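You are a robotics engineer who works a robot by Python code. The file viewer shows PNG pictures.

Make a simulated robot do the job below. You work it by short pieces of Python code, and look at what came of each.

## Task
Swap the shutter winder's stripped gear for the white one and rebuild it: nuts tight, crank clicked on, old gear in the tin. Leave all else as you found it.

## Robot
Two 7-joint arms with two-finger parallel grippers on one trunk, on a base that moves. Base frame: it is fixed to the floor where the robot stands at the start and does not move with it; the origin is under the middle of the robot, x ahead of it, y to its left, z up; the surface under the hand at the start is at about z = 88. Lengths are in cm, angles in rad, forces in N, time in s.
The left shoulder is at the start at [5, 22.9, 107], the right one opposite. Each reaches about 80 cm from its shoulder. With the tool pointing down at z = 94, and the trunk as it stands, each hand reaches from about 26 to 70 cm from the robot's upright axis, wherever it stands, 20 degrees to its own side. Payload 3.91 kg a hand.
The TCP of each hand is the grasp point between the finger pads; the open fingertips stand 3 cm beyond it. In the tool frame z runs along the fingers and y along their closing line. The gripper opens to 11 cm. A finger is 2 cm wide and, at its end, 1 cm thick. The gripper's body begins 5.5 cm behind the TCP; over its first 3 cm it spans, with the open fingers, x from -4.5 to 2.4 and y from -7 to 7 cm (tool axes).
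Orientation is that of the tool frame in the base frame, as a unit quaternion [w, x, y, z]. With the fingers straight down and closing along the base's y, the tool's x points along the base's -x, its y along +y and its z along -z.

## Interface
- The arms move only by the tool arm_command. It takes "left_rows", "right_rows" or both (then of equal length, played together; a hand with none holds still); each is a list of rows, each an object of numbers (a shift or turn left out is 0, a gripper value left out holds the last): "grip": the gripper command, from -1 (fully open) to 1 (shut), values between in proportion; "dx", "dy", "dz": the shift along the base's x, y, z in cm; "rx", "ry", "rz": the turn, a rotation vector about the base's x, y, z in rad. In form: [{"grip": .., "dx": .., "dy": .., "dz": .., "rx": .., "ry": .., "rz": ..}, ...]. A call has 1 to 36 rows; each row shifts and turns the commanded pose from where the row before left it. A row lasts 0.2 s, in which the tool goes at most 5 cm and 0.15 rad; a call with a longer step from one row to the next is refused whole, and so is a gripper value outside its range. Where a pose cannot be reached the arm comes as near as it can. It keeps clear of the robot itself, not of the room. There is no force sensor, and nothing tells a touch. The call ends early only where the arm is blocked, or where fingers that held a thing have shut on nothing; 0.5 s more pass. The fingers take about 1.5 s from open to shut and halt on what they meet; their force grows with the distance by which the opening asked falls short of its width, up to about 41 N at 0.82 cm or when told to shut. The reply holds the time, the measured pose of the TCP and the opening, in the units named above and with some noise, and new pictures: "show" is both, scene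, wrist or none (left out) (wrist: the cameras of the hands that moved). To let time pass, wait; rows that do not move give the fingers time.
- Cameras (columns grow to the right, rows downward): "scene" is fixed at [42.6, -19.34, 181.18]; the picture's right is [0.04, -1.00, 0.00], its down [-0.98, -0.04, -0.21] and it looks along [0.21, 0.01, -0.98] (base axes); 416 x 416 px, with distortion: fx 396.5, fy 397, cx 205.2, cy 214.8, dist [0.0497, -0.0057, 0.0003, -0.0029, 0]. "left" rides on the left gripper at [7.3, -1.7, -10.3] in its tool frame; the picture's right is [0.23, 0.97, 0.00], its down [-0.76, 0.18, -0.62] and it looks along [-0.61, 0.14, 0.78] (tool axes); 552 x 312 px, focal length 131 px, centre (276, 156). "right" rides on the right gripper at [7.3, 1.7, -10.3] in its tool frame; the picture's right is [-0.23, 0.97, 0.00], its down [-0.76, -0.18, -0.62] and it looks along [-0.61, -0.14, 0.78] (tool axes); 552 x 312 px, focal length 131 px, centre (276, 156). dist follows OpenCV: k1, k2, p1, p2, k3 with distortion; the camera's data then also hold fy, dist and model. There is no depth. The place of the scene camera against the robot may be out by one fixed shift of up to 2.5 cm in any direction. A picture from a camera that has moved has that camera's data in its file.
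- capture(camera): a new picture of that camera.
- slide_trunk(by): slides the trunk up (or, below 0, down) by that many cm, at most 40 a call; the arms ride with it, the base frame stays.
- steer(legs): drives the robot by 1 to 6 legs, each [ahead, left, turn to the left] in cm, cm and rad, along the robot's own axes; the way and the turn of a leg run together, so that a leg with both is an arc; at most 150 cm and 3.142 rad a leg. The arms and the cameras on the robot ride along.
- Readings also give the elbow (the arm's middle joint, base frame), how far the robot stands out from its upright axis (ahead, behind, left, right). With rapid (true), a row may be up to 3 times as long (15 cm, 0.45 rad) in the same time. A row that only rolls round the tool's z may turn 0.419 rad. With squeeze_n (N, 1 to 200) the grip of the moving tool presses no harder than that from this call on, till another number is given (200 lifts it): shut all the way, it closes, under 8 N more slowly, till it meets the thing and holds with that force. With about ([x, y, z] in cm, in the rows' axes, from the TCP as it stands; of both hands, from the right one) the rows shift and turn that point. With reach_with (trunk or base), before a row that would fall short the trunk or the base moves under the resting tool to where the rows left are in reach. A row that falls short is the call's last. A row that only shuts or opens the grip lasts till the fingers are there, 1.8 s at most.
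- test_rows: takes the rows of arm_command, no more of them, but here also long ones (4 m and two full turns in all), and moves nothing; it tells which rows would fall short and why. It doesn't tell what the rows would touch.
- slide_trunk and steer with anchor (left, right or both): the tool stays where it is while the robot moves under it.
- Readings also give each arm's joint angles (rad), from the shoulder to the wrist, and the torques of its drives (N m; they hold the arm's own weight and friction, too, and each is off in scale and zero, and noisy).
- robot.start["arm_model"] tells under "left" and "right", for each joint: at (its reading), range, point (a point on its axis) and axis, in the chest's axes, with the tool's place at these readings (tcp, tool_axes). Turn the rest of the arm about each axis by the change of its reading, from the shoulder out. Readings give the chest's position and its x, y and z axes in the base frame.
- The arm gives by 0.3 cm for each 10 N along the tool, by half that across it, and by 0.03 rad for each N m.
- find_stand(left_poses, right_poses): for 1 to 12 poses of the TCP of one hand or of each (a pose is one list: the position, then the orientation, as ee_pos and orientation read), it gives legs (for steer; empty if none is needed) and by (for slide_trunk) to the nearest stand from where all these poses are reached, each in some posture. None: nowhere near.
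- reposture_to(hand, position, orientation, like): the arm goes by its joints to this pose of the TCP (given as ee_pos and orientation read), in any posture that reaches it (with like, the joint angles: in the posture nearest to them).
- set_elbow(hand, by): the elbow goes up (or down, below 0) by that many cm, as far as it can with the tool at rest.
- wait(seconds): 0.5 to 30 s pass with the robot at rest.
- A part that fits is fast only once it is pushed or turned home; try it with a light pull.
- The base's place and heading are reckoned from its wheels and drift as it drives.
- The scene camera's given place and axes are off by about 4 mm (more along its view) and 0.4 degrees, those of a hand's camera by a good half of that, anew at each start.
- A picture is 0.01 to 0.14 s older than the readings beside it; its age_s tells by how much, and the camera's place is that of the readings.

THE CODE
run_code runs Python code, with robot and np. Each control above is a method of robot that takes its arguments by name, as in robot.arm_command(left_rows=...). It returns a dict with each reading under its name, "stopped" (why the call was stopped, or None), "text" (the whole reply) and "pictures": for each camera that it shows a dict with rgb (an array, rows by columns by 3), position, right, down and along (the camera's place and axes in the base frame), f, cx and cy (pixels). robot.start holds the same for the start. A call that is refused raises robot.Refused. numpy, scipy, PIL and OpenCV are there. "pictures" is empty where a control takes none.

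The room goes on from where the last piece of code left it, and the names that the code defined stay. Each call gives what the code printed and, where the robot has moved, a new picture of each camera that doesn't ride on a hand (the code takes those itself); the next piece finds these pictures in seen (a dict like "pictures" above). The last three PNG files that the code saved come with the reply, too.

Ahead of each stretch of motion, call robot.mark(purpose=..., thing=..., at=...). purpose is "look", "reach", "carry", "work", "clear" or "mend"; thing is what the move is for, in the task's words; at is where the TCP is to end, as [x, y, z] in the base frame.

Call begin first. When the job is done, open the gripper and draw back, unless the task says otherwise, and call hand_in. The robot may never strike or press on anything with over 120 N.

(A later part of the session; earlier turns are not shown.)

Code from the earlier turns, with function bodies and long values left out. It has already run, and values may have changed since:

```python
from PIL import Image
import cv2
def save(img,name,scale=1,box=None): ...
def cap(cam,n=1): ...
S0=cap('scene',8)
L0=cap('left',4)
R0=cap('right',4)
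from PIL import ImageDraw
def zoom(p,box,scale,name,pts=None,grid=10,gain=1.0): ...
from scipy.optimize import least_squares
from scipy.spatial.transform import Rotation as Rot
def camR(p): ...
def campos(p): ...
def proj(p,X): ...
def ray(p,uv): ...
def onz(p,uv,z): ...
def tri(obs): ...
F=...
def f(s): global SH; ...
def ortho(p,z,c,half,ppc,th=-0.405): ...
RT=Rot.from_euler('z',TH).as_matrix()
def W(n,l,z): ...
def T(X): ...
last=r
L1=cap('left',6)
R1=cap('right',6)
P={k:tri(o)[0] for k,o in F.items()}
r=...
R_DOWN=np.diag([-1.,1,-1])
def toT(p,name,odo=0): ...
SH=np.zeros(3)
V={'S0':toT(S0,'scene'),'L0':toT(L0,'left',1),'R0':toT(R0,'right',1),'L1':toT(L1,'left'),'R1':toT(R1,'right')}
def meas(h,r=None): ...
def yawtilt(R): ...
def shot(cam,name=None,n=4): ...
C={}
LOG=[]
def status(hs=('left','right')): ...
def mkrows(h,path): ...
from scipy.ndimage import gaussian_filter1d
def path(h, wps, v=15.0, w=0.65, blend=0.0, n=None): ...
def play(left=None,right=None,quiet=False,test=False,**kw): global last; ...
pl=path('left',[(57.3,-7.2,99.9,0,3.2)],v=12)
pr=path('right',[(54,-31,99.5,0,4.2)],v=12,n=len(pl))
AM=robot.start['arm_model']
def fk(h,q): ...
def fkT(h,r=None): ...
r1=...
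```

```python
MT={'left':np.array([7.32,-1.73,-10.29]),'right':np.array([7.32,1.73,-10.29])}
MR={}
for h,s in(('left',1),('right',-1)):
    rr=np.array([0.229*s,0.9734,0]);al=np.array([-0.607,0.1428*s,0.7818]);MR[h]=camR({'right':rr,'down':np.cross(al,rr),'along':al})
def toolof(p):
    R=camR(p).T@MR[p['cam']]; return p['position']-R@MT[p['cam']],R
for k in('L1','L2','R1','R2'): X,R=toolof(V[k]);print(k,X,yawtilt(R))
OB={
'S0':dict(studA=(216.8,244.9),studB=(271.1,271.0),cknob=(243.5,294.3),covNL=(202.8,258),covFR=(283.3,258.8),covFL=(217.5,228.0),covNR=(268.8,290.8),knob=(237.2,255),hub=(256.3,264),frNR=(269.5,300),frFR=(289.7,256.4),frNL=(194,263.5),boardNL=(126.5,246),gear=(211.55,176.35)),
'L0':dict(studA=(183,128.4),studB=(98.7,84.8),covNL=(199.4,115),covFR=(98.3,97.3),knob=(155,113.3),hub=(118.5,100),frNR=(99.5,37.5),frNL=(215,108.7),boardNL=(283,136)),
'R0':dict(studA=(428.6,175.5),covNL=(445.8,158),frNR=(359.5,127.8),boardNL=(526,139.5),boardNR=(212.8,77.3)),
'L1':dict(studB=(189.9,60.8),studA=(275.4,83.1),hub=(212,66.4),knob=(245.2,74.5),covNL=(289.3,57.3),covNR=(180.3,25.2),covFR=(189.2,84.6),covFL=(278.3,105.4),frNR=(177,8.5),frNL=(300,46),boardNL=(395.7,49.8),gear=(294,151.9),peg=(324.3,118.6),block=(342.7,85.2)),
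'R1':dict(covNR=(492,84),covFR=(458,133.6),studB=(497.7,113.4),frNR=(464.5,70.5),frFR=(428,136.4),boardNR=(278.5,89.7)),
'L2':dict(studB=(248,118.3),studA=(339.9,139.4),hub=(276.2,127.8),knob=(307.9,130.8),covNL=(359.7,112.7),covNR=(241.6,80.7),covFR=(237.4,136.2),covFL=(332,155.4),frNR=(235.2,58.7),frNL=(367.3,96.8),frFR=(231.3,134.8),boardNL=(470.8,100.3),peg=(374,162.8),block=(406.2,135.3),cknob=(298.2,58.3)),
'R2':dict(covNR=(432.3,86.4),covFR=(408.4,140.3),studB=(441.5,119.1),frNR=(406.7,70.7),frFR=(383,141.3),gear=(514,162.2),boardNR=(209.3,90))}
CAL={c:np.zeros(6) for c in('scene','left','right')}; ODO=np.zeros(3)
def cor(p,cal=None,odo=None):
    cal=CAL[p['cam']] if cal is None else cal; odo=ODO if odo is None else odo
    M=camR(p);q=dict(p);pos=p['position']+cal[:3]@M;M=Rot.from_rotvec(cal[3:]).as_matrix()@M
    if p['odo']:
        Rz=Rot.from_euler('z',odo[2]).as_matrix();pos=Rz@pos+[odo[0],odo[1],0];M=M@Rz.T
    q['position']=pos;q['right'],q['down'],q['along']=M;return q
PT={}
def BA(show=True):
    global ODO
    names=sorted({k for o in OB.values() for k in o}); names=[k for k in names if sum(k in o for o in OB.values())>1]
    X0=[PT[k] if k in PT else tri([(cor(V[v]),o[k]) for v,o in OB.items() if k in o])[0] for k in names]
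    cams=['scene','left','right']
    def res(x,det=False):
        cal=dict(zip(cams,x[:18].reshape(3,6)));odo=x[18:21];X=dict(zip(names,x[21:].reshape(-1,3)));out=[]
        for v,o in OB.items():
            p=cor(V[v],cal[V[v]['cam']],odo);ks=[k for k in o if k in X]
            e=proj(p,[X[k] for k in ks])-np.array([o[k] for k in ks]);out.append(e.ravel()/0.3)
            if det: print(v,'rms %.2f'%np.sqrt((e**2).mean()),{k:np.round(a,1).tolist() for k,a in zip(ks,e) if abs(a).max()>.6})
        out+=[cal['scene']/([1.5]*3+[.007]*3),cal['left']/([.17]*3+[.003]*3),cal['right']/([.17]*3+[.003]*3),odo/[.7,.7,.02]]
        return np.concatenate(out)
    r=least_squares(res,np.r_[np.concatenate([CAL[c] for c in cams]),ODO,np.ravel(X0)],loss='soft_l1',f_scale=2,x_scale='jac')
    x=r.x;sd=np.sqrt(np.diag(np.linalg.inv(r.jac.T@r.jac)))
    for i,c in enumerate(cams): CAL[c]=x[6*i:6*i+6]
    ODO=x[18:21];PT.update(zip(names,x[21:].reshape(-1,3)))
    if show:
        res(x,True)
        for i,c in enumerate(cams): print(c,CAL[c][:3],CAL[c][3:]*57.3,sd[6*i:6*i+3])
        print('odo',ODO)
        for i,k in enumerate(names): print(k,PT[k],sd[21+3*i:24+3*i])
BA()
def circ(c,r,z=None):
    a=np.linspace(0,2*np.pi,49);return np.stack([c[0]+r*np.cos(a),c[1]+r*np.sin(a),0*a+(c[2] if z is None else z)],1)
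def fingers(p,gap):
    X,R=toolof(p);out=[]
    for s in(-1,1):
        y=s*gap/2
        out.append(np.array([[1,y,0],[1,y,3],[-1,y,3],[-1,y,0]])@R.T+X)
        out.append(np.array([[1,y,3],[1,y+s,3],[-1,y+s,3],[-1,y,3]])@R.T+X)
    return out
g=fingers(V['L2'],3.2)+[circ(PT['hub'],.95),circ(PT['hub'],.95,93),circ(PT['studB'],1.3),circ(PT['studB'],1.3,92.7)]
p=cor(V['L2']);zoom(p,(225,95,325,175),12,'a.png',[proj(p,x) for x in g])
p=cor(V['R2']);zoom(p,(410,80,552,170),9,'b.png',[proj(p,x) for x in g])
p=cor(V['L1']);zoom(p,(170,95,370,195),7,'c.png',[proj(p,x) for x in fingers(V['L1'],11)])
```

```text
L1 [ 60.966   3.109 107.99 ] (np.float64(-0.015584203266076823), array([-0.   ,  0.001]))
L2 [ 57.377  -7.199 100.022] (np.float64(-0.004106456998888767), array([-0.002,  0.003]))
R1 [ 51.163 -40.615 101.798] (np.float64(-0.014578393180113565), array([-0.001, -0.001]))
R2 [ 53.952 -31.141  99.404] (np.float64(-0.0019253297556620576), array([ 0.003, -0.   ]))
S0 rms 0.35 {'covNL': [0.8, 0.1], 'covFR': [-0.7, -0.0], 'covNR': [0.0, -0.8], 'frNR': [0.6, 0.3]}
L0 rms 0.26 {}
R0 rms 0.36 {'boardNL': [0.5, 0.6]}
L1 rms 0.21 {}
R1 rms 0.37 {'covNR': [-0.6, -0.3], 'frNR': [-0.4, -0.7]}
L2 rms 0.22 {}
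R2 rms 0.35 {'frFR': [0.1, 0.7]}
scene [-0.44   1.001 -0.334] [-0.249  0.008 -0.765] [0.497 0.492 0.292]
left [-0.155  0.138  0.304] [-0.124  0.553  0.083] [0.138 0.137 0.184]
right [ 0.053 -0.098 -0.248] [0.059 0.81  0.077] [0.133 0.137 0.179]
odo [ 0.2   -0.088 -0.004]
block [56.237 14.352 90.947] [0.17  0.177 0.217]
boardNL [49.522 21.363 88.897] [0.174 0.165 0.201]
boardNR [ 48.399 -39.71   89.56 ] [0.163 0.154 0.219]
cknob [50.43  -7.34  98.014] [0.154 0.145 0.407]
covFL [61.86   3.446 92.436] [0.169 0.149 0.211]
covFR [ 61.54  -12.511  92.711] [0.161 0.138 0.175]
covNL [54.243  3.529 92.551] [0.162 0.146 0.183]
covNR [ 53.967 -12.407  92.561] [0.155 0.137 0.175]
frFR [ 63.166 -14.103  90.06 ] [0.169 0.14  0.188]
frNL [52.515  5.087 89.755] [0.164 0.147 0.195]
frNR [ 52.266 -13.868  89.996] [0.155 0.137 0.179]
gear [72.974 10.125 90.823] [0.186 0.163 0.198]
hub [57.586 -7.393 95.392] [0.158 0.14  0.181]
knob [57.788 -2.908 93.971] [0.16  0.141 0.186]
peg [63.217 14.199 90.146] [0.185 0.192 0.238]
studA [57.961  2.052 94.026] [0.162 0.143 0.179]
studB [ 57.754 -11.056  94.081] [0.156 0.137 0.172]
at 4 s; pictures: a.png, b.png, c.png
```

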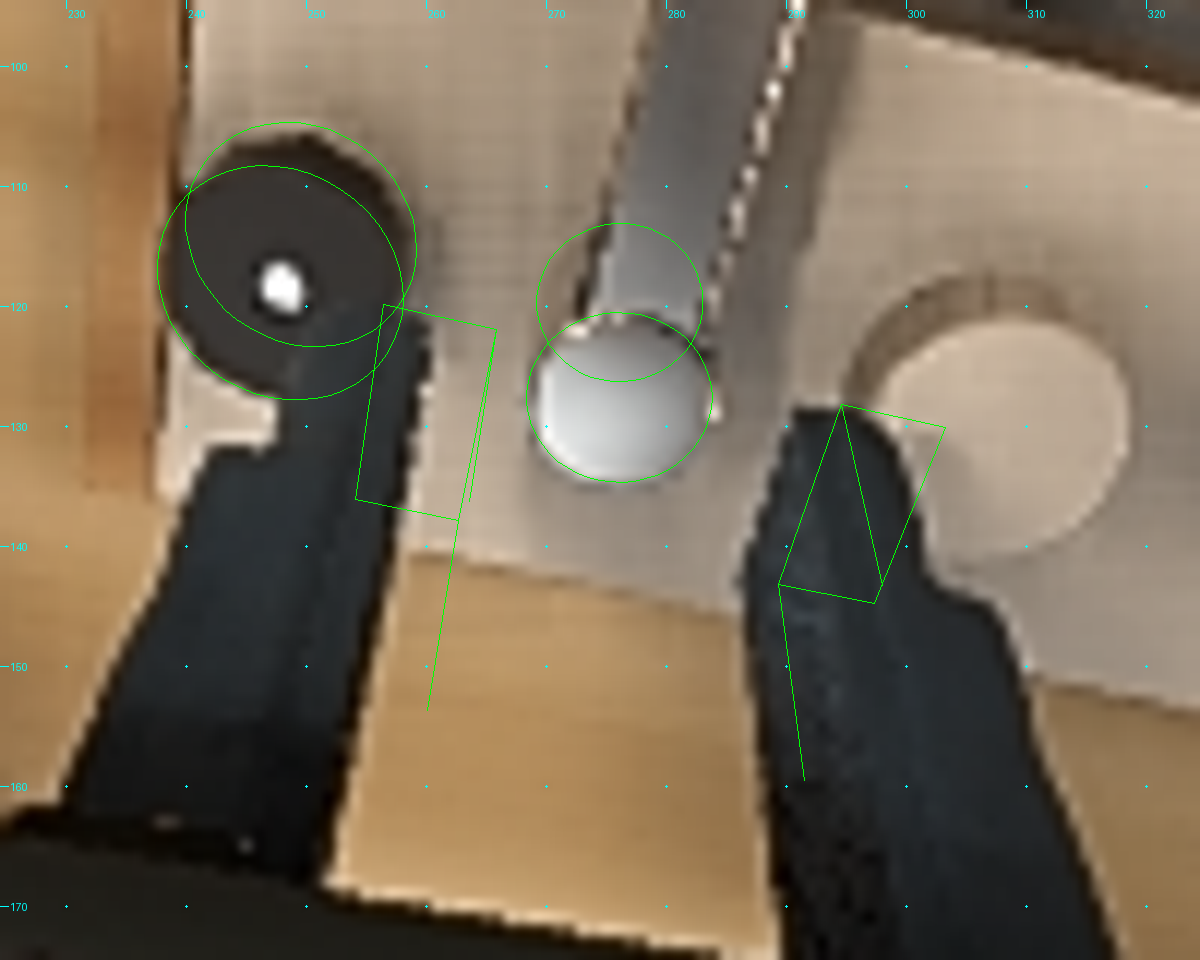

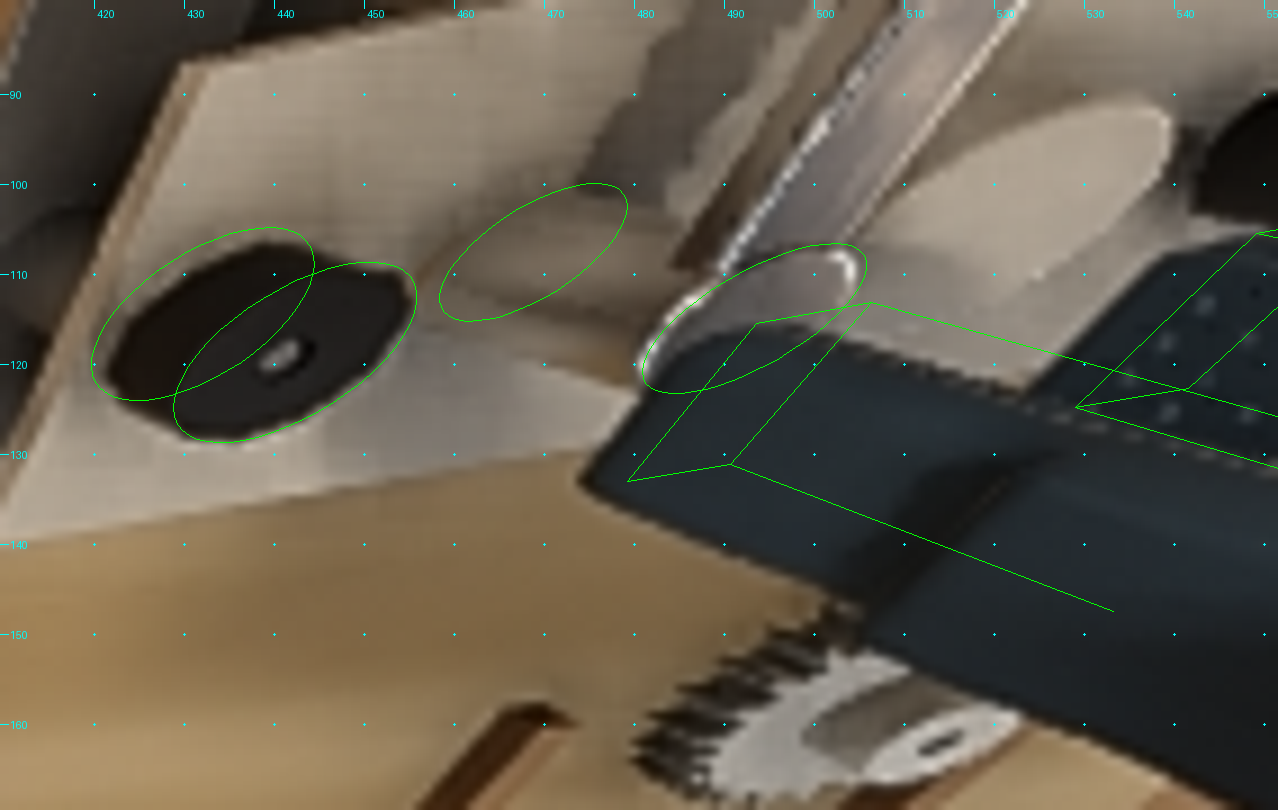

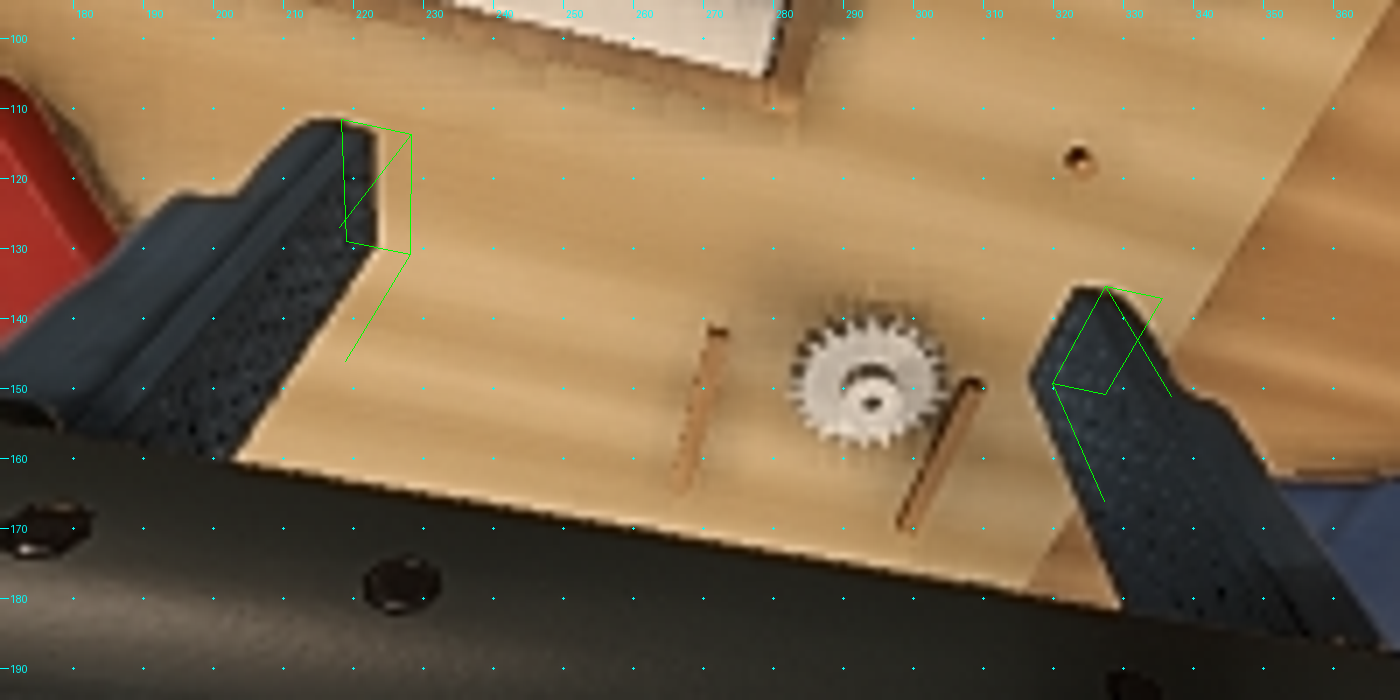

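```python
zoom(V['R1'],(170,105,390,215),6.5,'a.png',gain=1.8)
zoom(V['L1'],(160,100,390,215),6.3,'b.png',gain=1.8)
zoom(V['R2'],(225,110,335,190),12,'c.png',gain=1.6)
```

```text
at 4 s; pictures: a.png, b.png, c.png
```

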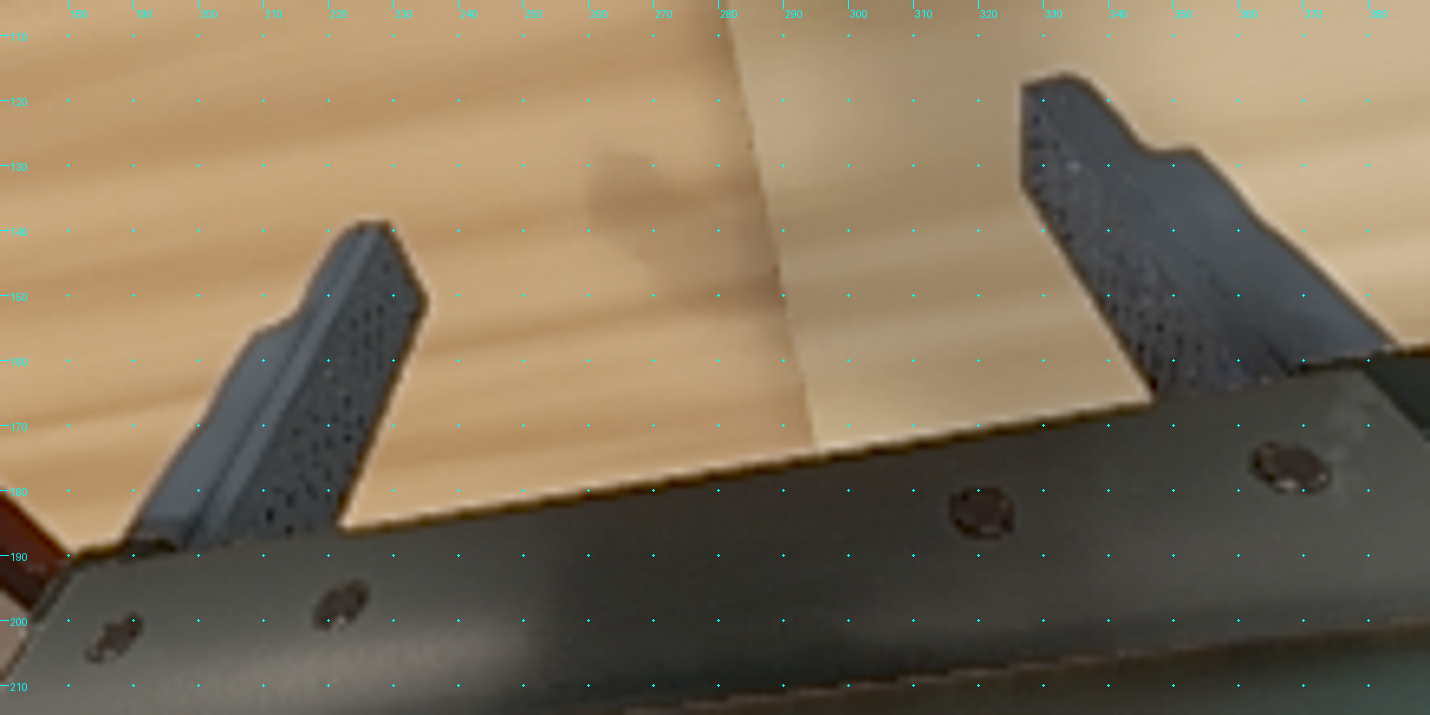

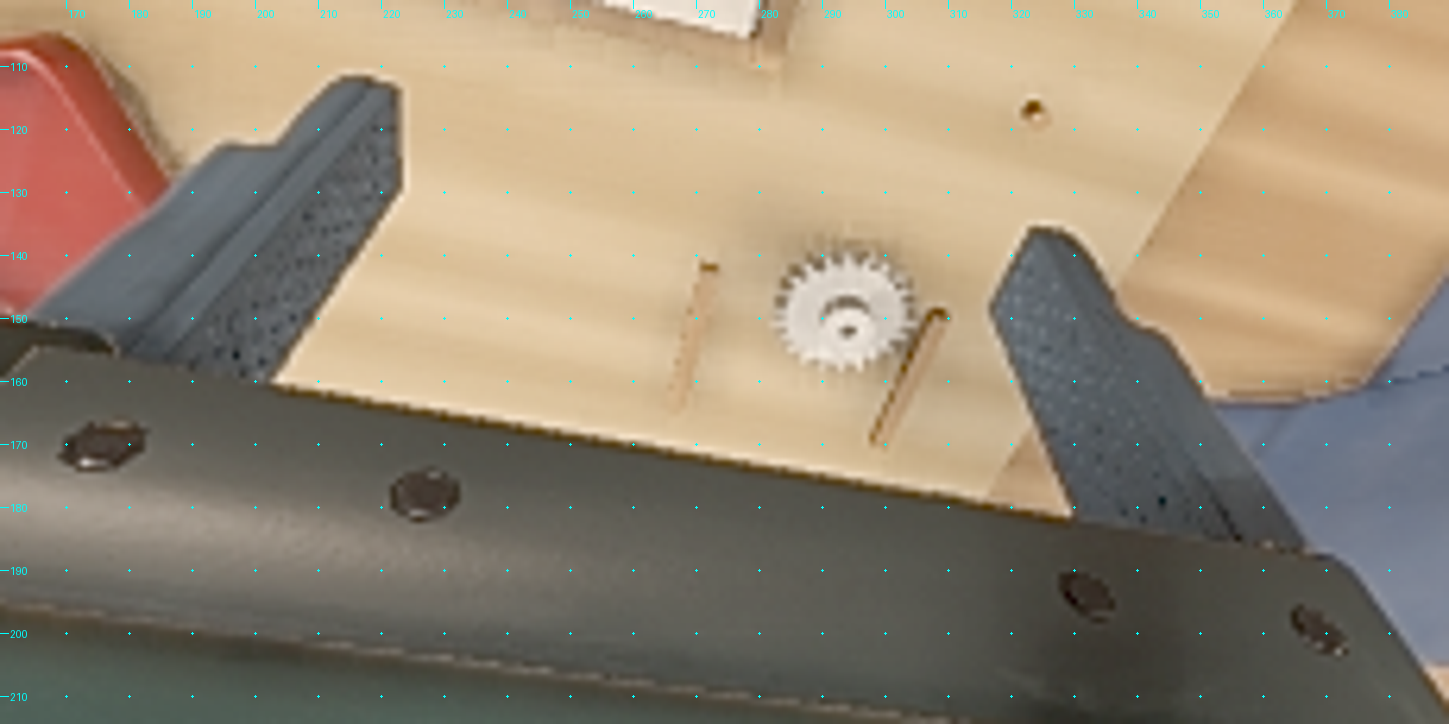

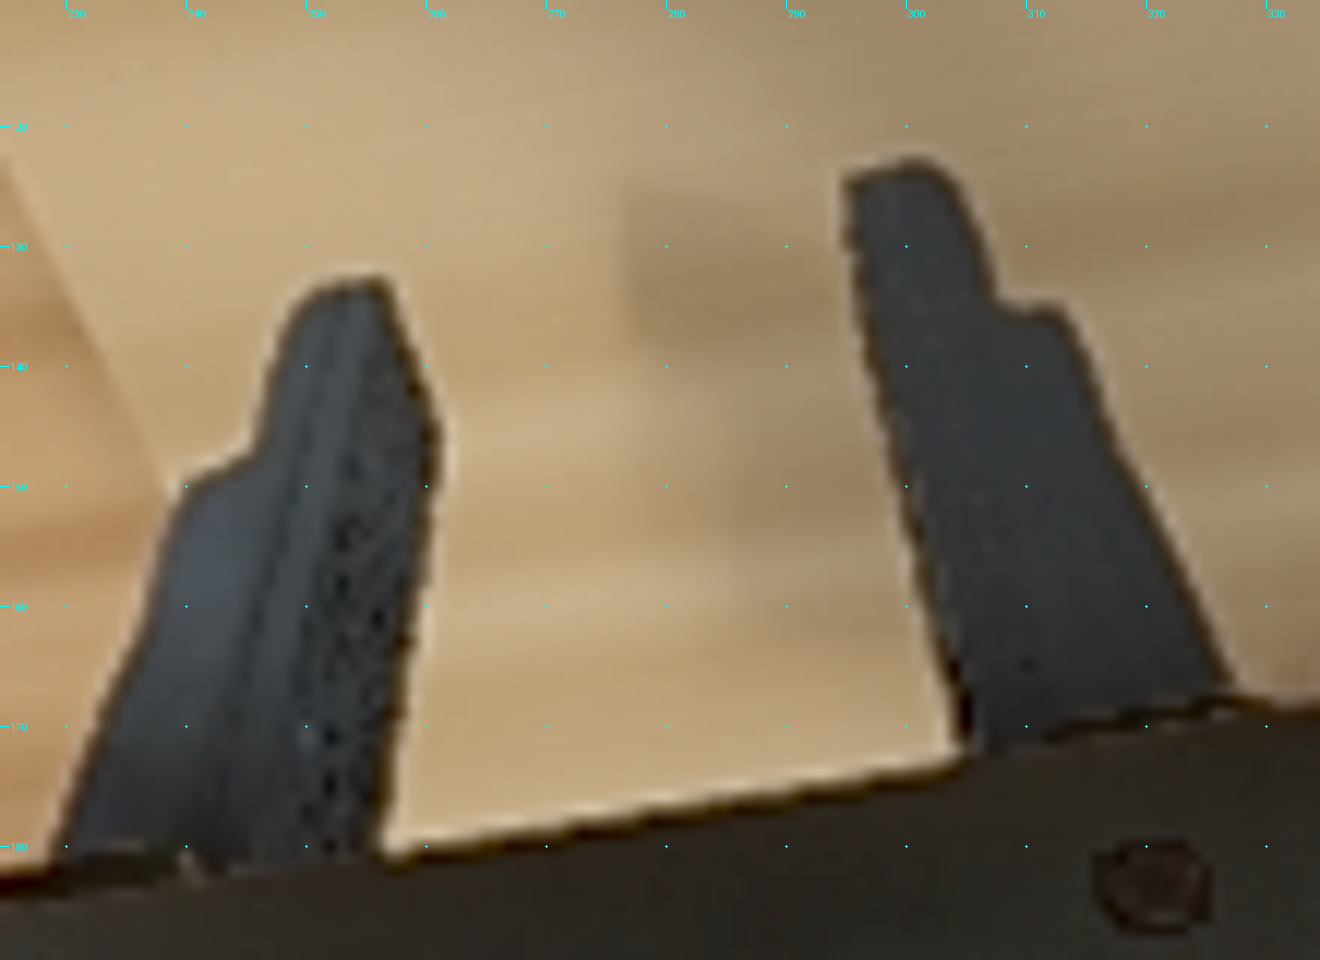

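```python
FO={'left':[(11,1,-1,(223.2,113.2)),(11,-1,-1,(223.4,129.6)),(11,1,1,(322.8,135.6)),(11,-1,1,(316.3,148.6)),(3.22,1,-1,(260.4,121.2)),(3.22,1,1,(290.7,128.3)),(3.22,-1,1,(286,142))],
'right':[(11,1,-1,(229.3,138.7)),(11,-1,-1,(235.5,151.3)),(11,1,1,(326.6,117.8)),(11,-1,1,(326.6,133.3)),(4.17,1,-1,(256.6,132.6)),(4.17,-1,-1,(261.5,146)),(4.17,1,1,(294.6,124.2))]}
SO={'right':[(187.2,202.6),(221.9,197.6),(320.5,183.4),(368.1,176.5)],'left':[(175.8,170.2),(226.9,178.0),(332,194),(368.9,199.4)]}
GP=np.array([.93,3,2.4,-6.3,2.7,5.0]); PV={}
LEVEL=[['boardNL','boardNR'],['covFL','covFR','covNL','covNR'],['frFR','frNL','frNR'],['studA','studB']]
def cor(p,cal=None,odo=None,pv=None):
    cal=CAL[p['cam']] if cal is None else cal; odo=ODO if odo is None else odo
    if pv is not None: cal=cal+pv
    M=camR(p);q=dict(p);pos=p['position']+cal[:3]@M;M=Rot.from_rotvec(cal[3:]).as_matrix()@M
    if p['odo']:
        Rz=Rot.from_euler('z',odo[2]).as_matrix();pos=Rz@pos+[odo[0],odo[1],0];M=M@Rz.T
    q['position']=pos;q['right'],q['down'],q['along']=M;return q
def toolcam(h,cal=None,rgb=None):
    return cor({'cam':h,'odo':0,'position':MT[h],'right':MR[h][0],'down':MR[h][1],'along':MR[h][2],'f':131.4,'cx':276.,'cy':156.,'rgb':rgb},cal)
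def BA(show=True):
    global ODO,GP
    names=sorted({k for o in OB.values() for k in o}); names=[k for k in names if sum(k in o for o in OB.values())>1]
    X0=[PT[k] if k in PT else tri([(cor(V[v]),o[k]) for v,o in OB.items() if k in o])[0] for k in names]
    cams=['scene','left','right'];vs=list(OB);o0=27+6*len(vs)
    def res(x,det=False):
        cal=dict(zip(cams,x[:18].reshape(3,6)));odo=x[18:21];gp=x[21:27];pv=x[27:o0].reshape(-1,6);X=dict(zip(names,x[o0:].reshape(-1,3)));out=[]
        for i,(v,o) in enumerate(OB.items()):
            p=cor(V[v],cal[V[v]['cam']],odo,pv[i]);ks=[k for k in o if k in X]
            e=proj(p,[X[k] for k in ks])-np.array([o[k] for k in ks]);out.append(e.ravel()/0.3)
            if det: print(v,'rms %.2f'%np.sqrt((e**2).mean()),pv[i][:3],pv[i][3:]*57.3,{k:np.round(a,1).tolist() for k,a in zip(ks,e) if abs(a).max()>.6})
        for h in('left','right'):
            p=toolcam(h,cal[h])
            e=proj(p,[(a*gp[0],b*g/2,gp[1]) for g,a,b,_ in FO[h]])-[u[3] for u in FO[h]]
            e2=proj(p,[(gp[2],y,gp[3]) for y in(-gp[5],-gp[4],gp[4],gp[5])])-SO[h]
            out+=[e.ravel()/.3,e2.ravel()/.25]
            if det: print(h,'fingers rms %.2f screws %.2f'%(np.sqrt((e**2).mean()),np.sqrt((e2**2).mean())))
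        for g in LEVEL:
            z=np.array([X[k][2] for k in g]);out.append((z-z.mean())/.03)
        out+=[cal['scene']/([1.5]*3+[.007]*3),cal['left']/([.22]*3+[.004]*3),cal['right']/([.22]*3+[.004]*3),odo/[.7,.7,.02],[(gp[1]-3)/.07],(pv/([.04]*3+[.0015]*3)).ravel()]
        return np.concatenate(out)
    r=least_squares(res,np.r_[np.concatenate([CAL[c] for c in cams]),ODO,GP,np.ravel([PV.get(v,np.zeros(6)) for v in vs]),np.ravel(X0)],loss='soft_l1',f_scale=2,x_scale='jac',max_nfev=25)
    x=r.x;sd=np.sqrt(np.diag(np.linalg.inv(r.jac.T@r.jac)))
    for i,c in enumerate(cams): CAL[c]=x[6*i:6*i+6]
    ODO=x[18:21];GP=x[21:27];PV.update(zip(vs,x[27:o0].reshape(-1,6)));PT.update(zip(names,x[o0:].reshape(-1,3)))
    if show:
        res(x,True)
        for i,c in enumerate(cams): print(c,CAL[c][:3],CAL[c][3:]*57.3,sd[6*i:6*i+3])
        print('odo',ODO,'gp',GP)
        for i,k in enumerate(names): print(k,PT[k],sd[o0+3*i:o0+3+3*i])
BA()
g=fingers(V['L2'],3.2)+[circ(PT['hub'],.9),circ(PT['hub'],.9,93),circ(PT['studB'],1.25),circ(PT['studB'],1.25,92.7)]
p=cor(V['L2'],pv=PV['L2']);zoom(p,(225,95,325,175),12,'a.png',[proj(p,x) for x in g])
p=cor(V['R2'],pv=PV['R2']);zoom(p,(410,80,552,170),9,'b.png',[proj(p,x) for x in g])
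```

```text
S0 rms 0.32 [-0.001  0.    -0.   ] [-0.009  0.004 -0.018] {'covNL': [0.7, 0.1], 'covFR': [-0.6, -0.1], 'covNR': [0.1, -0.7]}
L0 rms 0.23 [-0.008  0.    -0.007] [-0.018  0.012  0.022] {}
R0 rms 0.35 [ 0.009  0.002 -0.001] [-0.015 -0.026 -0.042] {'covNL': [-0.4, -0.7]}
L1 rms 0.19 [ 0.011  0.009 -0.014] [ 0.012  0.038 -0.019] {}
R1 rms 0.19 [-0.03  -0.008  0.036] [0.016 0.126 0.079] {}
L2 rms 0.15 [-0.022 -0.013  0.034] [-0.029  0.019  0.072] {}
R2 rms 0.23 [ 0.037  0.004 -0.057] [-0.043 -0.109 -0.042] {}
left fingers rms 0.33 screws 0.11
right fingers rms 0.30 screws 0.04
scene [-0.839  0.682 -0.576] [-0.19   0.088 -0.46 ] [0.494 0.485 0.26 ]
left [0.195 0.211 0.444] [-0.165  0.084  0.1  ] [0.023 0.053 0.061]
right [-0.161 -0.097  0.042] [-0.231  0.071  0.063] [0.024 0.055 0.061]
odo [ 0.3    0.09  -0.007] gp [ 0.932  2.978  2.217 -6.181  2.52   4.592]
block [56.178 14.968 90.841] [0.069 0.13  0.161]
boardNL [49.394 21.911 88.923] [0.07  0.1   0.115]
boardNR [ 48.558 -39.76   88.921] [0.055 0.061 0.119]
cknob [50.469 -6.895 97.704] [0.041 0.061 0.378]
covFL [61.888  4.021 92.288] [0.066 0.062 0.094]
covFR [ 61.713 -12.056  92.323] [0.056 0.045 0.09 ]
covNL [54.252  4.092 92.301] [0.052 0.055 0.091]
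covNR [ 54.045 -11.991  92.24 ] [0.046 0.044 0.089]
frFR [ 63.382 -13.628  89.607] [0.07  0.052 0.095]
frNL [52.483  5.643 89.595] [0.056 0.058 0.096]
frNR [ 52.329 -13.464  89.591] [0.048 0.043 0.091]
gear [72.912 10.74  90.921] [0.109 0.096 0.141]
hub [57.68  -6.912 95.103] [0.051 0.045 0.103]
knob [57.848 -2.384 93.719] [0.055 0.047 0.11 ]
peg [63.192 14.851 90.024] [0.105 0.15  0.191]
studA [58.02   2.607 93.773] [0.053 0.05  0.09 ]
studB [ 57.873 -10.602  93.759] [0.047 0.042 0.088]
at 4 s; pictures: a.png, b.png
```

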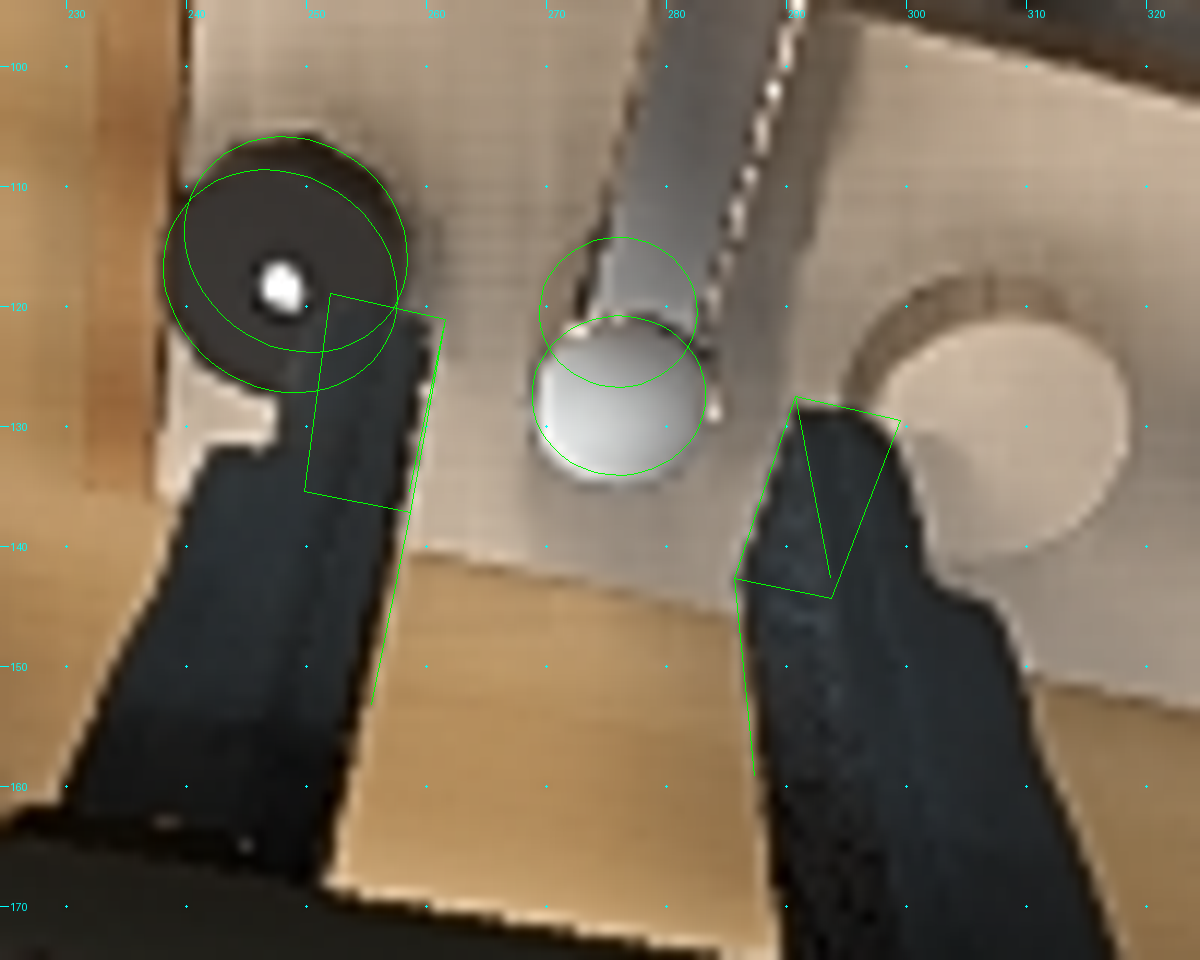

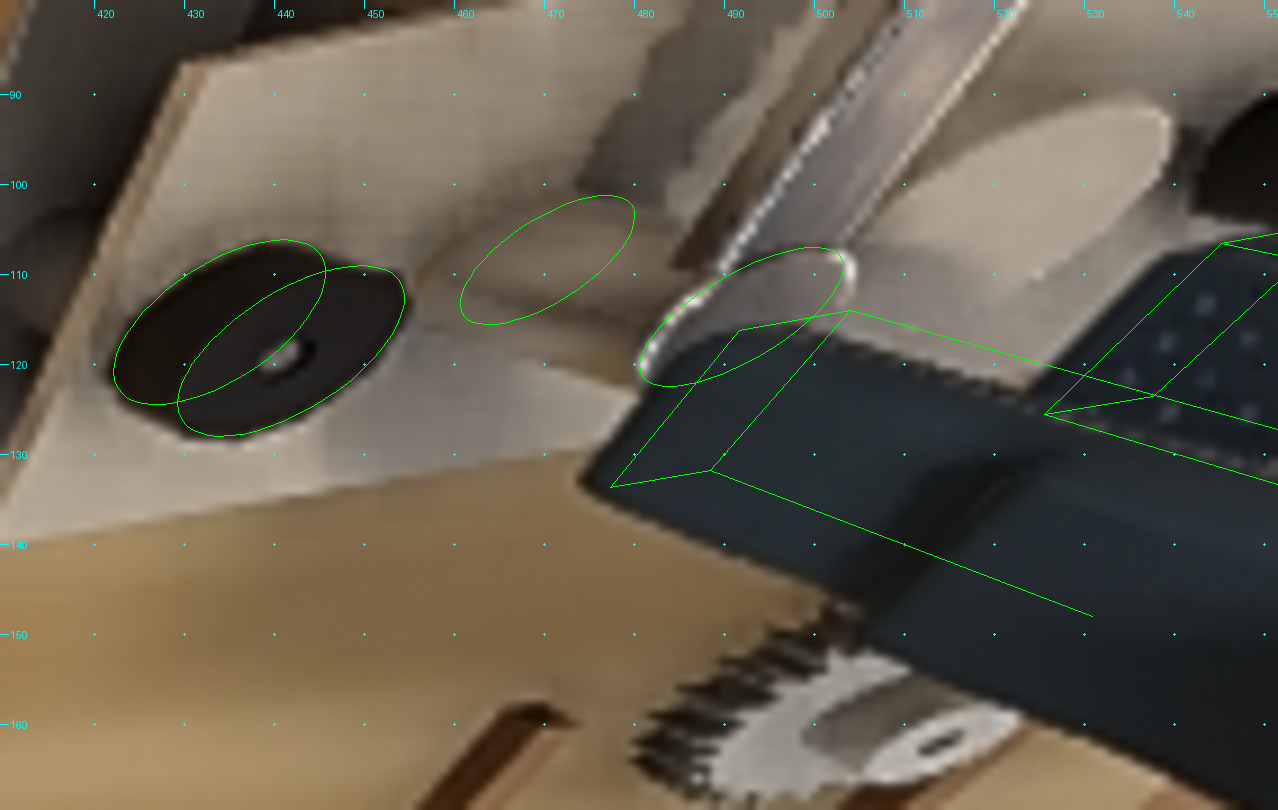

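```python
def onl(p,uv,l):
    o,d=ray(p,uv); return o+d*(l-o[1])/d[1]
p=cor(V['R2'],pv=PV['R2']);print(onl(p,(490,109),-7.42),onl(p,(548,25),-7.42))
def true(h,name=None,n=1):
    p=shot(h,name,n);X,R=toolof(p);y,t=yawtilt(R)
    y=C[h][3]+(y-C[h][3]+np.pi)%(2*np.pi)-np.pi
    return np.r_[X+3*R[:,2]+[0,0,3],y],t   # fingertip xy, TCP z
def sync(h):
    x,t=true(h);C[h][:4]=x
def status(hs=('left','right')):
    for h in hs:
        x,t=true(h)
        print(h,'cmd',C[h],'true',x,'err',x-C[h][:4],'tilt',t,'gap',last[h+'_finger_gap'],'\n   q',last[h+'_joint angles'],'tau',last[h+'_joint torques'])
    print('t',last['t'],'stopped',last['stopped'])
def grip(h,gap,**kw):
    q=C[h].copy();q[4]=gap;play(**{h:[q]},**kw)
def mv(h,wps,v=15.,w=.65,blend=0.,n=None,**kw): play(**{h:path(h,wps,v,w,blend,n)},**kw)
def mark(p,t,at): robot.mark(purpose=p,thing=t,at=[round(float(a),2) for a in W(*at[:3])])
sync('left');sync('right');print(C)
mv('left',[(57.78,-6.91,98.8,-0.004,2.8),(57.78,-6.91,96.85)],v=5,blend=.1)
shot('left','L3');shot('right','R3')
g=fingers(V['L3'],2.8)+[circ(PT['hub'],.9)]
p=cor(V['L3']);zoom(p,(225,95,325,175),12,'a.png',[proj(p,x) for x in g])
p=cor(V['R3']);zoom(p,(410,60,552,160),9,'b.png',[proj(p,x) for x in g])
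```

```text
[56.906 -7.42  94.981] [50.005 -7.42  94.595]
{'left': array([ 57.372,  -7.192, 100.022,  -0.004,   3.2  ]), 'right': array([ 53.962, -31.141,  99.404,  -0.002,   4.2  ])}
left cmd [57.78  -6.91  96.85  -0.004  2.8  ] true [57.802 -6.762 97.045 -0.003] err [0.022 0.148 0.195 0.001] tilt [ 0.002 -0.004] gap 2.93 
   q [1.778, -0.159, -1.529, 1.223, -1.382, 1.644, -1.733] tau [10.59, 1.0, 4.25, -0.59, 0.04, -0.05, 0.13]
t 5.3 stopped None
at 5 s; pictures: scene, a.png, b.png
```

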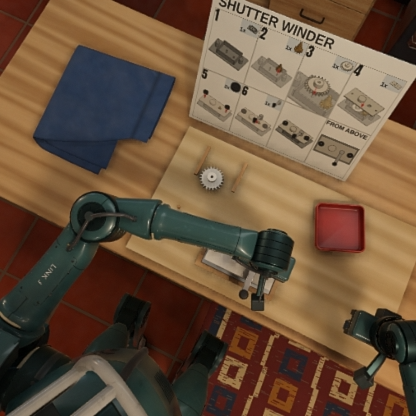

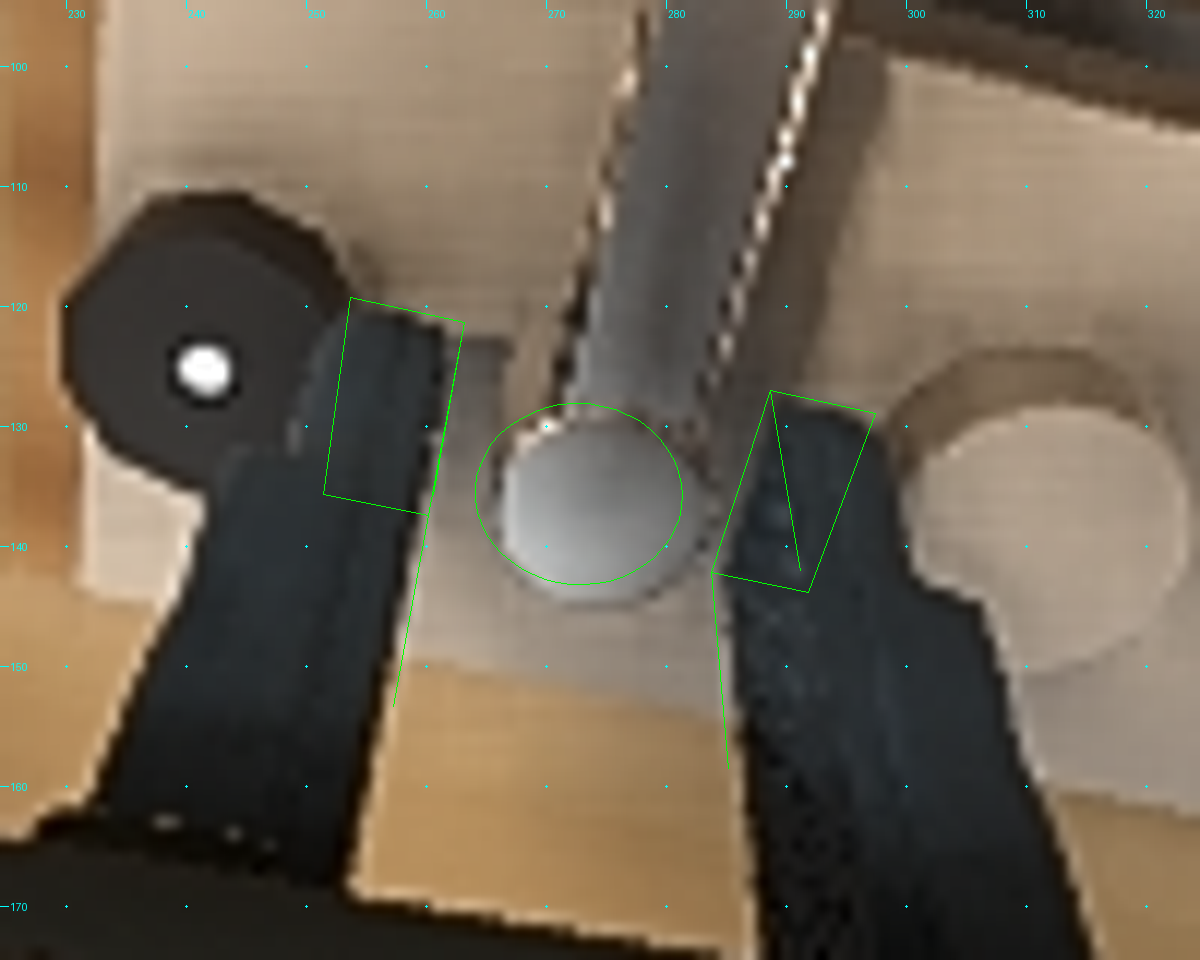

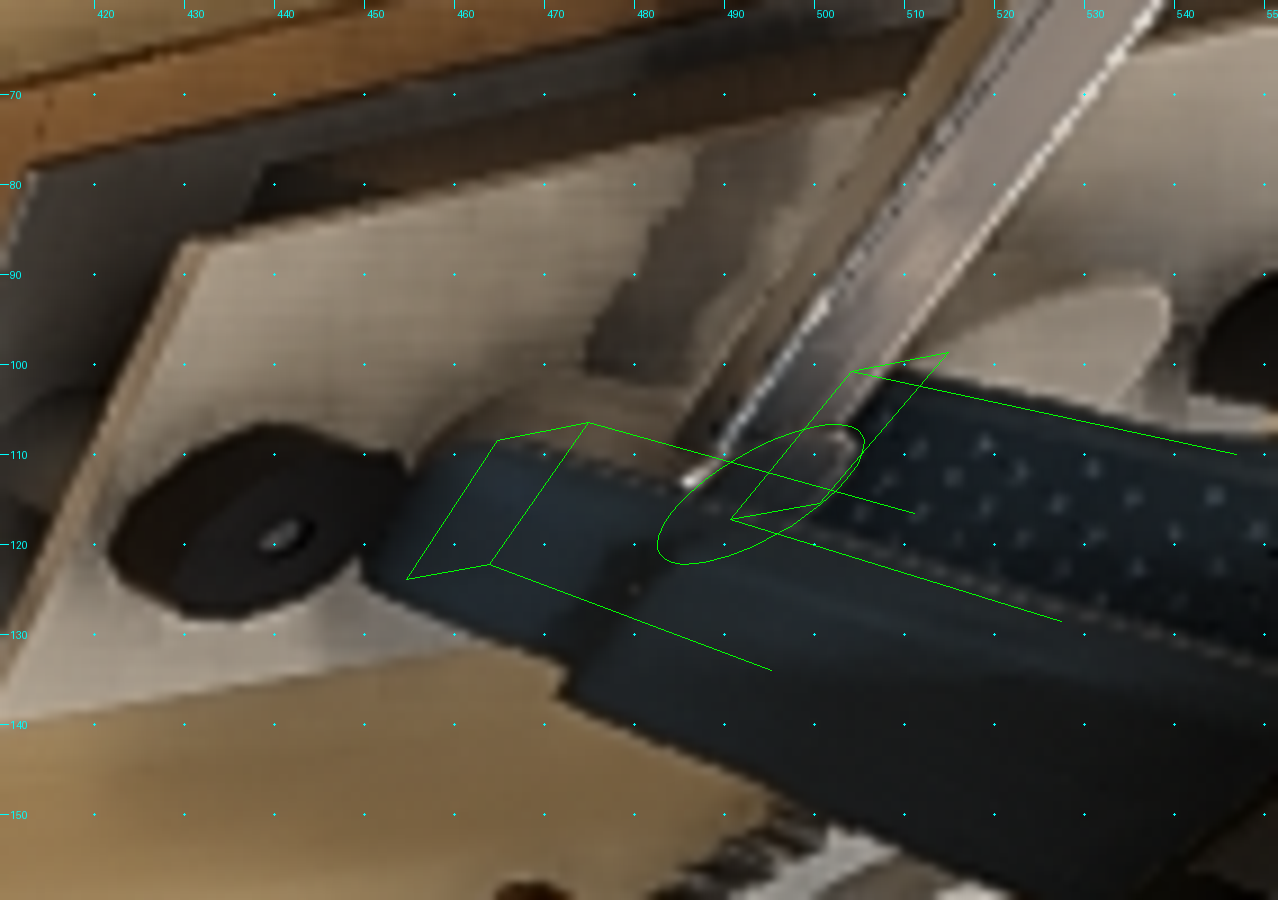

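```python
def cv_(v): return cor(V[v],pv=PV.get(v))
def orth(p,c,half,ppc=20,z=None):
    return ortho(p,c[2] if z is None else z,c,half,ppc,th=0.)
def oview(p,c,half,ppc,name,shapes=(),gain=1.0,ret=False):
    im=orth(p,c,half,ppc);hn,hl=half if hasattr(half,'__len__') else (half,half)
    if gain!=1: im=np.clip(255*(im/255.)**(1/gain),0,255).astype(np.uint8)
    im=Image.fromarray(im);d=ImageDraw.Draw(im)
    px=lambda n,l:((c[1]+hl-l)*ppc,(c[0]+hn-n)*ppc)
    for n in range(int(np.ceil(c[0]-hn)),int(np.floor(c[0]+hn))+1):
        d.text((2,px(n,0)[1]-5),str(n),fill=(0,255,255))
        for l in range(int(np.ceil(c[1]-hl)),int(np.floor(c[1]+hl))+1):
            x,y=px(n,l);d.ellipse([x-1,y-1,x+1,y+1],fill=(0,255,255));d.text((x-4,2),str(l),fill=(0,255,255))
    o=p['position']
    for s in shapes:
        s=np.array(s);s=o+(s-o)*((c[2]-o[2])/(s[:,2]-o[2]))[:,None]
        d.line([px(a[0],a[1]) for a in s],fill=(0,255,0))
    if ret: return im
    im.save(name)
def addlm(k,z,**obs):
    for v,uv in obs.items(): OB.setdefault(v,{})[k]=uv
    PT[k]=onz(cv_(v),uv,z) if z else tri([(cv_(v),uv) for v,uv in obs.items()])[0]; print(k,PT[k])
addlm('inNR',None,L1=(184.6,19.3),L2=(241.8,70.4),R2=(412,77.6))
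addlm('inNL',None,L1=(292.6,51.7),L2=(357.6,102.2))
PT['inNL']=onz(cv_('L2'),(357.6,102.2),89.6)
def handmask(p):
    h=p['cam'];tc=toolcam(h);m=np.zeros((312,552),np.uint8);g=p.get('gap',11)/2
    def box(xs,ys,zs): cv2.fillConvexPoly(m,cv2.convexHull(np.round(proj(tc,[(x,y,z) for x in xs for y in ys for z in zs])).astype(np.int32)),1)
    for s in(-1,1):
        box((-1,1),(s*g,s*(g+1.1)),(3,0));box((-1.1,1.1),(s*g,s*(g+1.7)),(1,-5.5));box((-1.8,1.8),(s*g,s*(g+1.8)),(-4.3,-5.5))
    box((-2,2.3),(-5.6,5.6),(-5.4,-8));box((-2,3),(-6.5,6.5),(-7.5,-12.5))
    return m
def vis(p,X,h=.7):
    uv=proj(p,[X+[a,b,0] for a in(-h,0,h) for b in(-h,0,h)])
    if ((X-p['position'])@p['along'])<2 or uv.min()<1 or uv[:,0].max()>550 or uv[:,1].max()>310: return False
    u=np.round(uv).astype(int);return not handmask(p)[u[:,1],u[:,0]].any()
def match(pr,p,X,h=.75,s=.5):
    a=orth(pr,X,h).astype(np.float32);b=orth(p,X,h+s).astype(np.float32)
    a=np.log(a+15);b=np.log(b+15)
    m=cv2.matchTemplate(b,a,cv2.TM_CCOEFF_NORMED);_,sc,_,(x,y)=cv2.minMaxLoc(m)
    if min(x,y)<1 or x>m.shape[1]-2 or y>m.shape[0]-2: return None,0
    dx=.5*(m[y,x-1]-m[y,x+1])/(m[y,x-1]-2*sc+m[y,x+1]);dy=.5*(m[y-1,x]-m[y+1,x])/(m[y-1,x]-2*sc+m[y+1,x])
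    c=(m.shape[0]-1)/2
    return X+[-(y+dy-c)/20,-(x+dx-c)/20,0],sc
ACTIVE=set(PT)-{'hub','cknob'}
def locate(v,keep=True,show=True,skip=()):
    p=cor(V[v]);ob={}
    for k in sorted(ACTIVE-set(skip)):
        X=PT[k]
        if not vis(p,X): continue
        d=X-p['position'];d/=np.linalg.norm(d);c=[]
        for u in OB:
            if u==v or k not in OB[u] or V[u]['cam']=='scene': continue
            q=cv_(u);e=X-q['position']
            if vis(q,X): c.append((np.arccos(min(1,e@d/np.linalg.norm(e)))+.008*np.linalg.norm(e),u))
        got=[]
        for _,u in sorted(c)[:3]:
            q=cv_(u);Xr=onz(q,OB[u][k],X[2]);Y,sc=match(q,p,Xr)
            if sc>.88: got.append((proj(p,Y),1/(1.01-sc)**2))
        if got: ob[k]=tuple(np.average([g[0] for g in got],0,[g[1] for g in got]))
    ks=list(ob)
    def res(x): return np.r_[(proj(cor(V[v],pv=x),[PT[k] for k in ks])-[ob[k] for k in ks]).ravel()/.3,x/([.1]*3+[.003]*3)]
    r=least_squares(res,np.zeros(6),loss='cauchy',f_scale=2.5,x_scale=[.1]*3+[.003]*3);PV[v]=r.x
    e=res(r.x)[:-6].reshape(-1,2)*.3
    if keep: OB.setdefault(v,{}).update({k:ob[k] for k,a in zip(ks,e) if np.hypot(*a)<.9})
    if show: print(v,len(ks),'lm; rms %.2f'%np.sqrt((e**2).mean()),'pv',r.x[:3],r.x[3:]*57.3,{k:np.round(a,1).tolist() for k,a in zip(ks,e) if abs(a).max()>.6},'-> tip',tipof(v))
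    return tipof(v)
def toolv(v):
    p=cv_(v);tc=toolcam(p['cam']);R=camR(p).T@camR(tc);return p['position']-R@tc['position'],R
def tipof(v):
    X,R=toolv(v);y,t=yawtilt(R);h=V[v]['cam'];y=C[h][3]+(y-C[h][3]+np.pi)%(2*np.pi)-np.pi
    return np.r_[X+3*R[:,2]+[0,0,3],y]
print(tipof('L2'));locate('L3');locate('R3',keep=False);print(tipof('R2'))
p=cv_('L3');print(onz(p,(274.5,137.1),95.1))
oview(p,PT['hub'],(4,6),100,'a.png',[circ(PT['hub'],.9),circ(PT['studB'],1.25),circ(PT['knob'],1.5)])
```

```text
inNR [ 53.309 -12.559  89.657]
inNL [53.455  4.561 89.823]
[57.383 -7.22  99.984 -0.003]
L3 1 lm; rms 0.02 pv [ 0.024 -0.027 -0.011] [-0.025 -0.014 -0.021] {} -> tip [57.763 -6.741 97.033 -0.003]
R3 7 lm; rms 0.16 pv [ 0.048 -0.011 -0.067] [-0.046 -0.081 -0.078] {} -> tip [ 53.903 -31.093  99.465  -0.002]
[ 53.937 -31.066  99.446  -0.001]
[57.725 -6.685 95.1  ]
at 5 s; pictures: a.png
```

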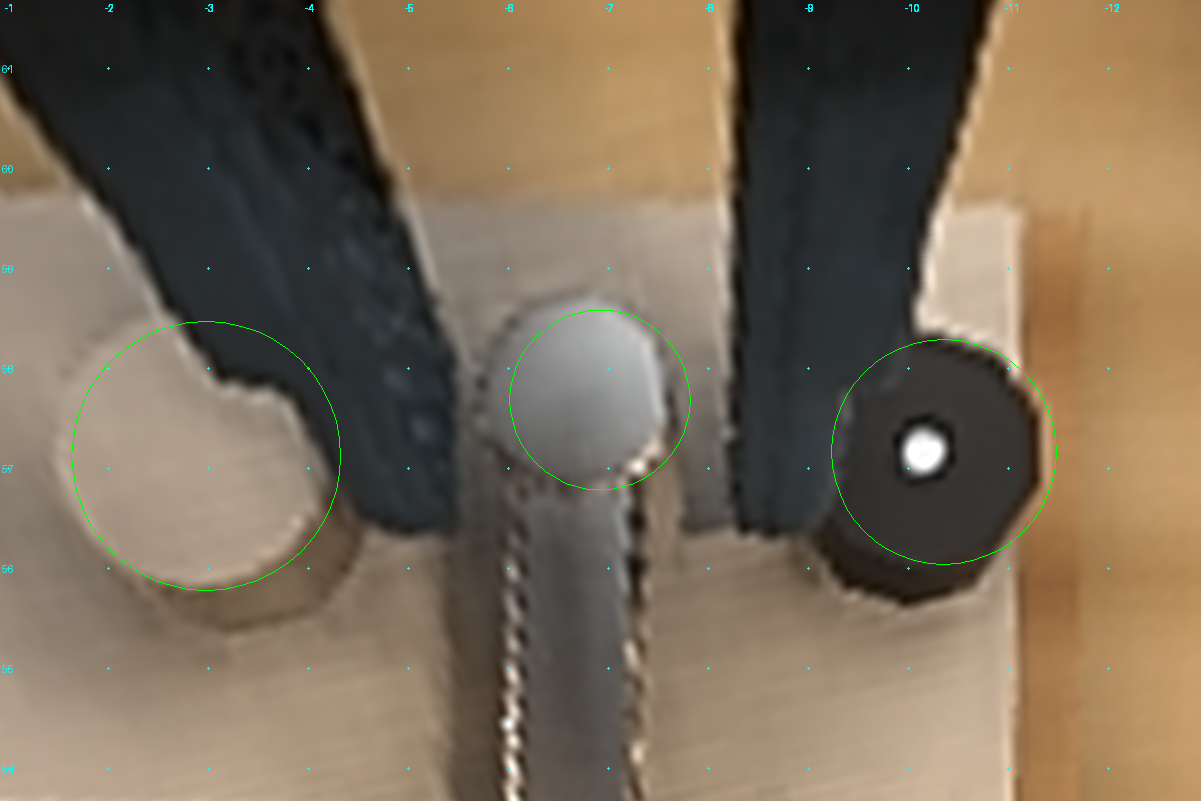

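```python
def handmask(p):
    h=p['cam'];tc=toolcam(h);m=np.zeros((312,552),np.uint8);g=p.get('gap',11)/2
    def box(xs,ys,zs): cv2.fillConvexPoly(m,cv2.convexHull(np.round(proj(tc,[(x,y,z) for x in xs for y in ys for z in zs])).astype(np.int32)),1)
    for s in(-1,1):
        box((-1,1),(s*g,s*(g+1.1)),(3,0));box((-1.1,1.1),(s*g,s*(g+1.7)),(1,-5.5));box((-1.8,1.8),(s*g,s*(g+1.8)),(-4.3,-5.5))
    box((-2,2.3),(-5.6,5.6),(-5.4,-8));box((-2,3),(-6.5,6.5),(-7.5,-11))
    return m
locate('L3')
p=cv_('L3');print(onz(p,(274.5,137.1),95.1))
oview(p,PT['hub'],(4,6),100,'a.png',[circ(PT['hub'],.9),circ(PT['studB'],1.25),circ(PT['knob'],1.5)])
im=V['L3']['rgb'].copy();im[...,1]=np.where(handmask(V['L3'])>0,im[...,1]//2+60,im[...,1]);zoom(im,(0,0,552,312),2.5,'b.png',list(OB['L3'].values()),grid=0)
```

```text
L3 10 lm; rms 0.64 pv [-0.161 -0.033 -0.082] [-0.061 -0.094  0.057] {'block': [-1.6, -0.4], 'frNR': [2.0, 0.6], 'inNR': [-0.5, -0.6]} -> tip [57.745 -6.918 97.081 -0.001]
[57.735 -6.856 95.1  ]
at 5 s; pictures: a.png, b.png
```

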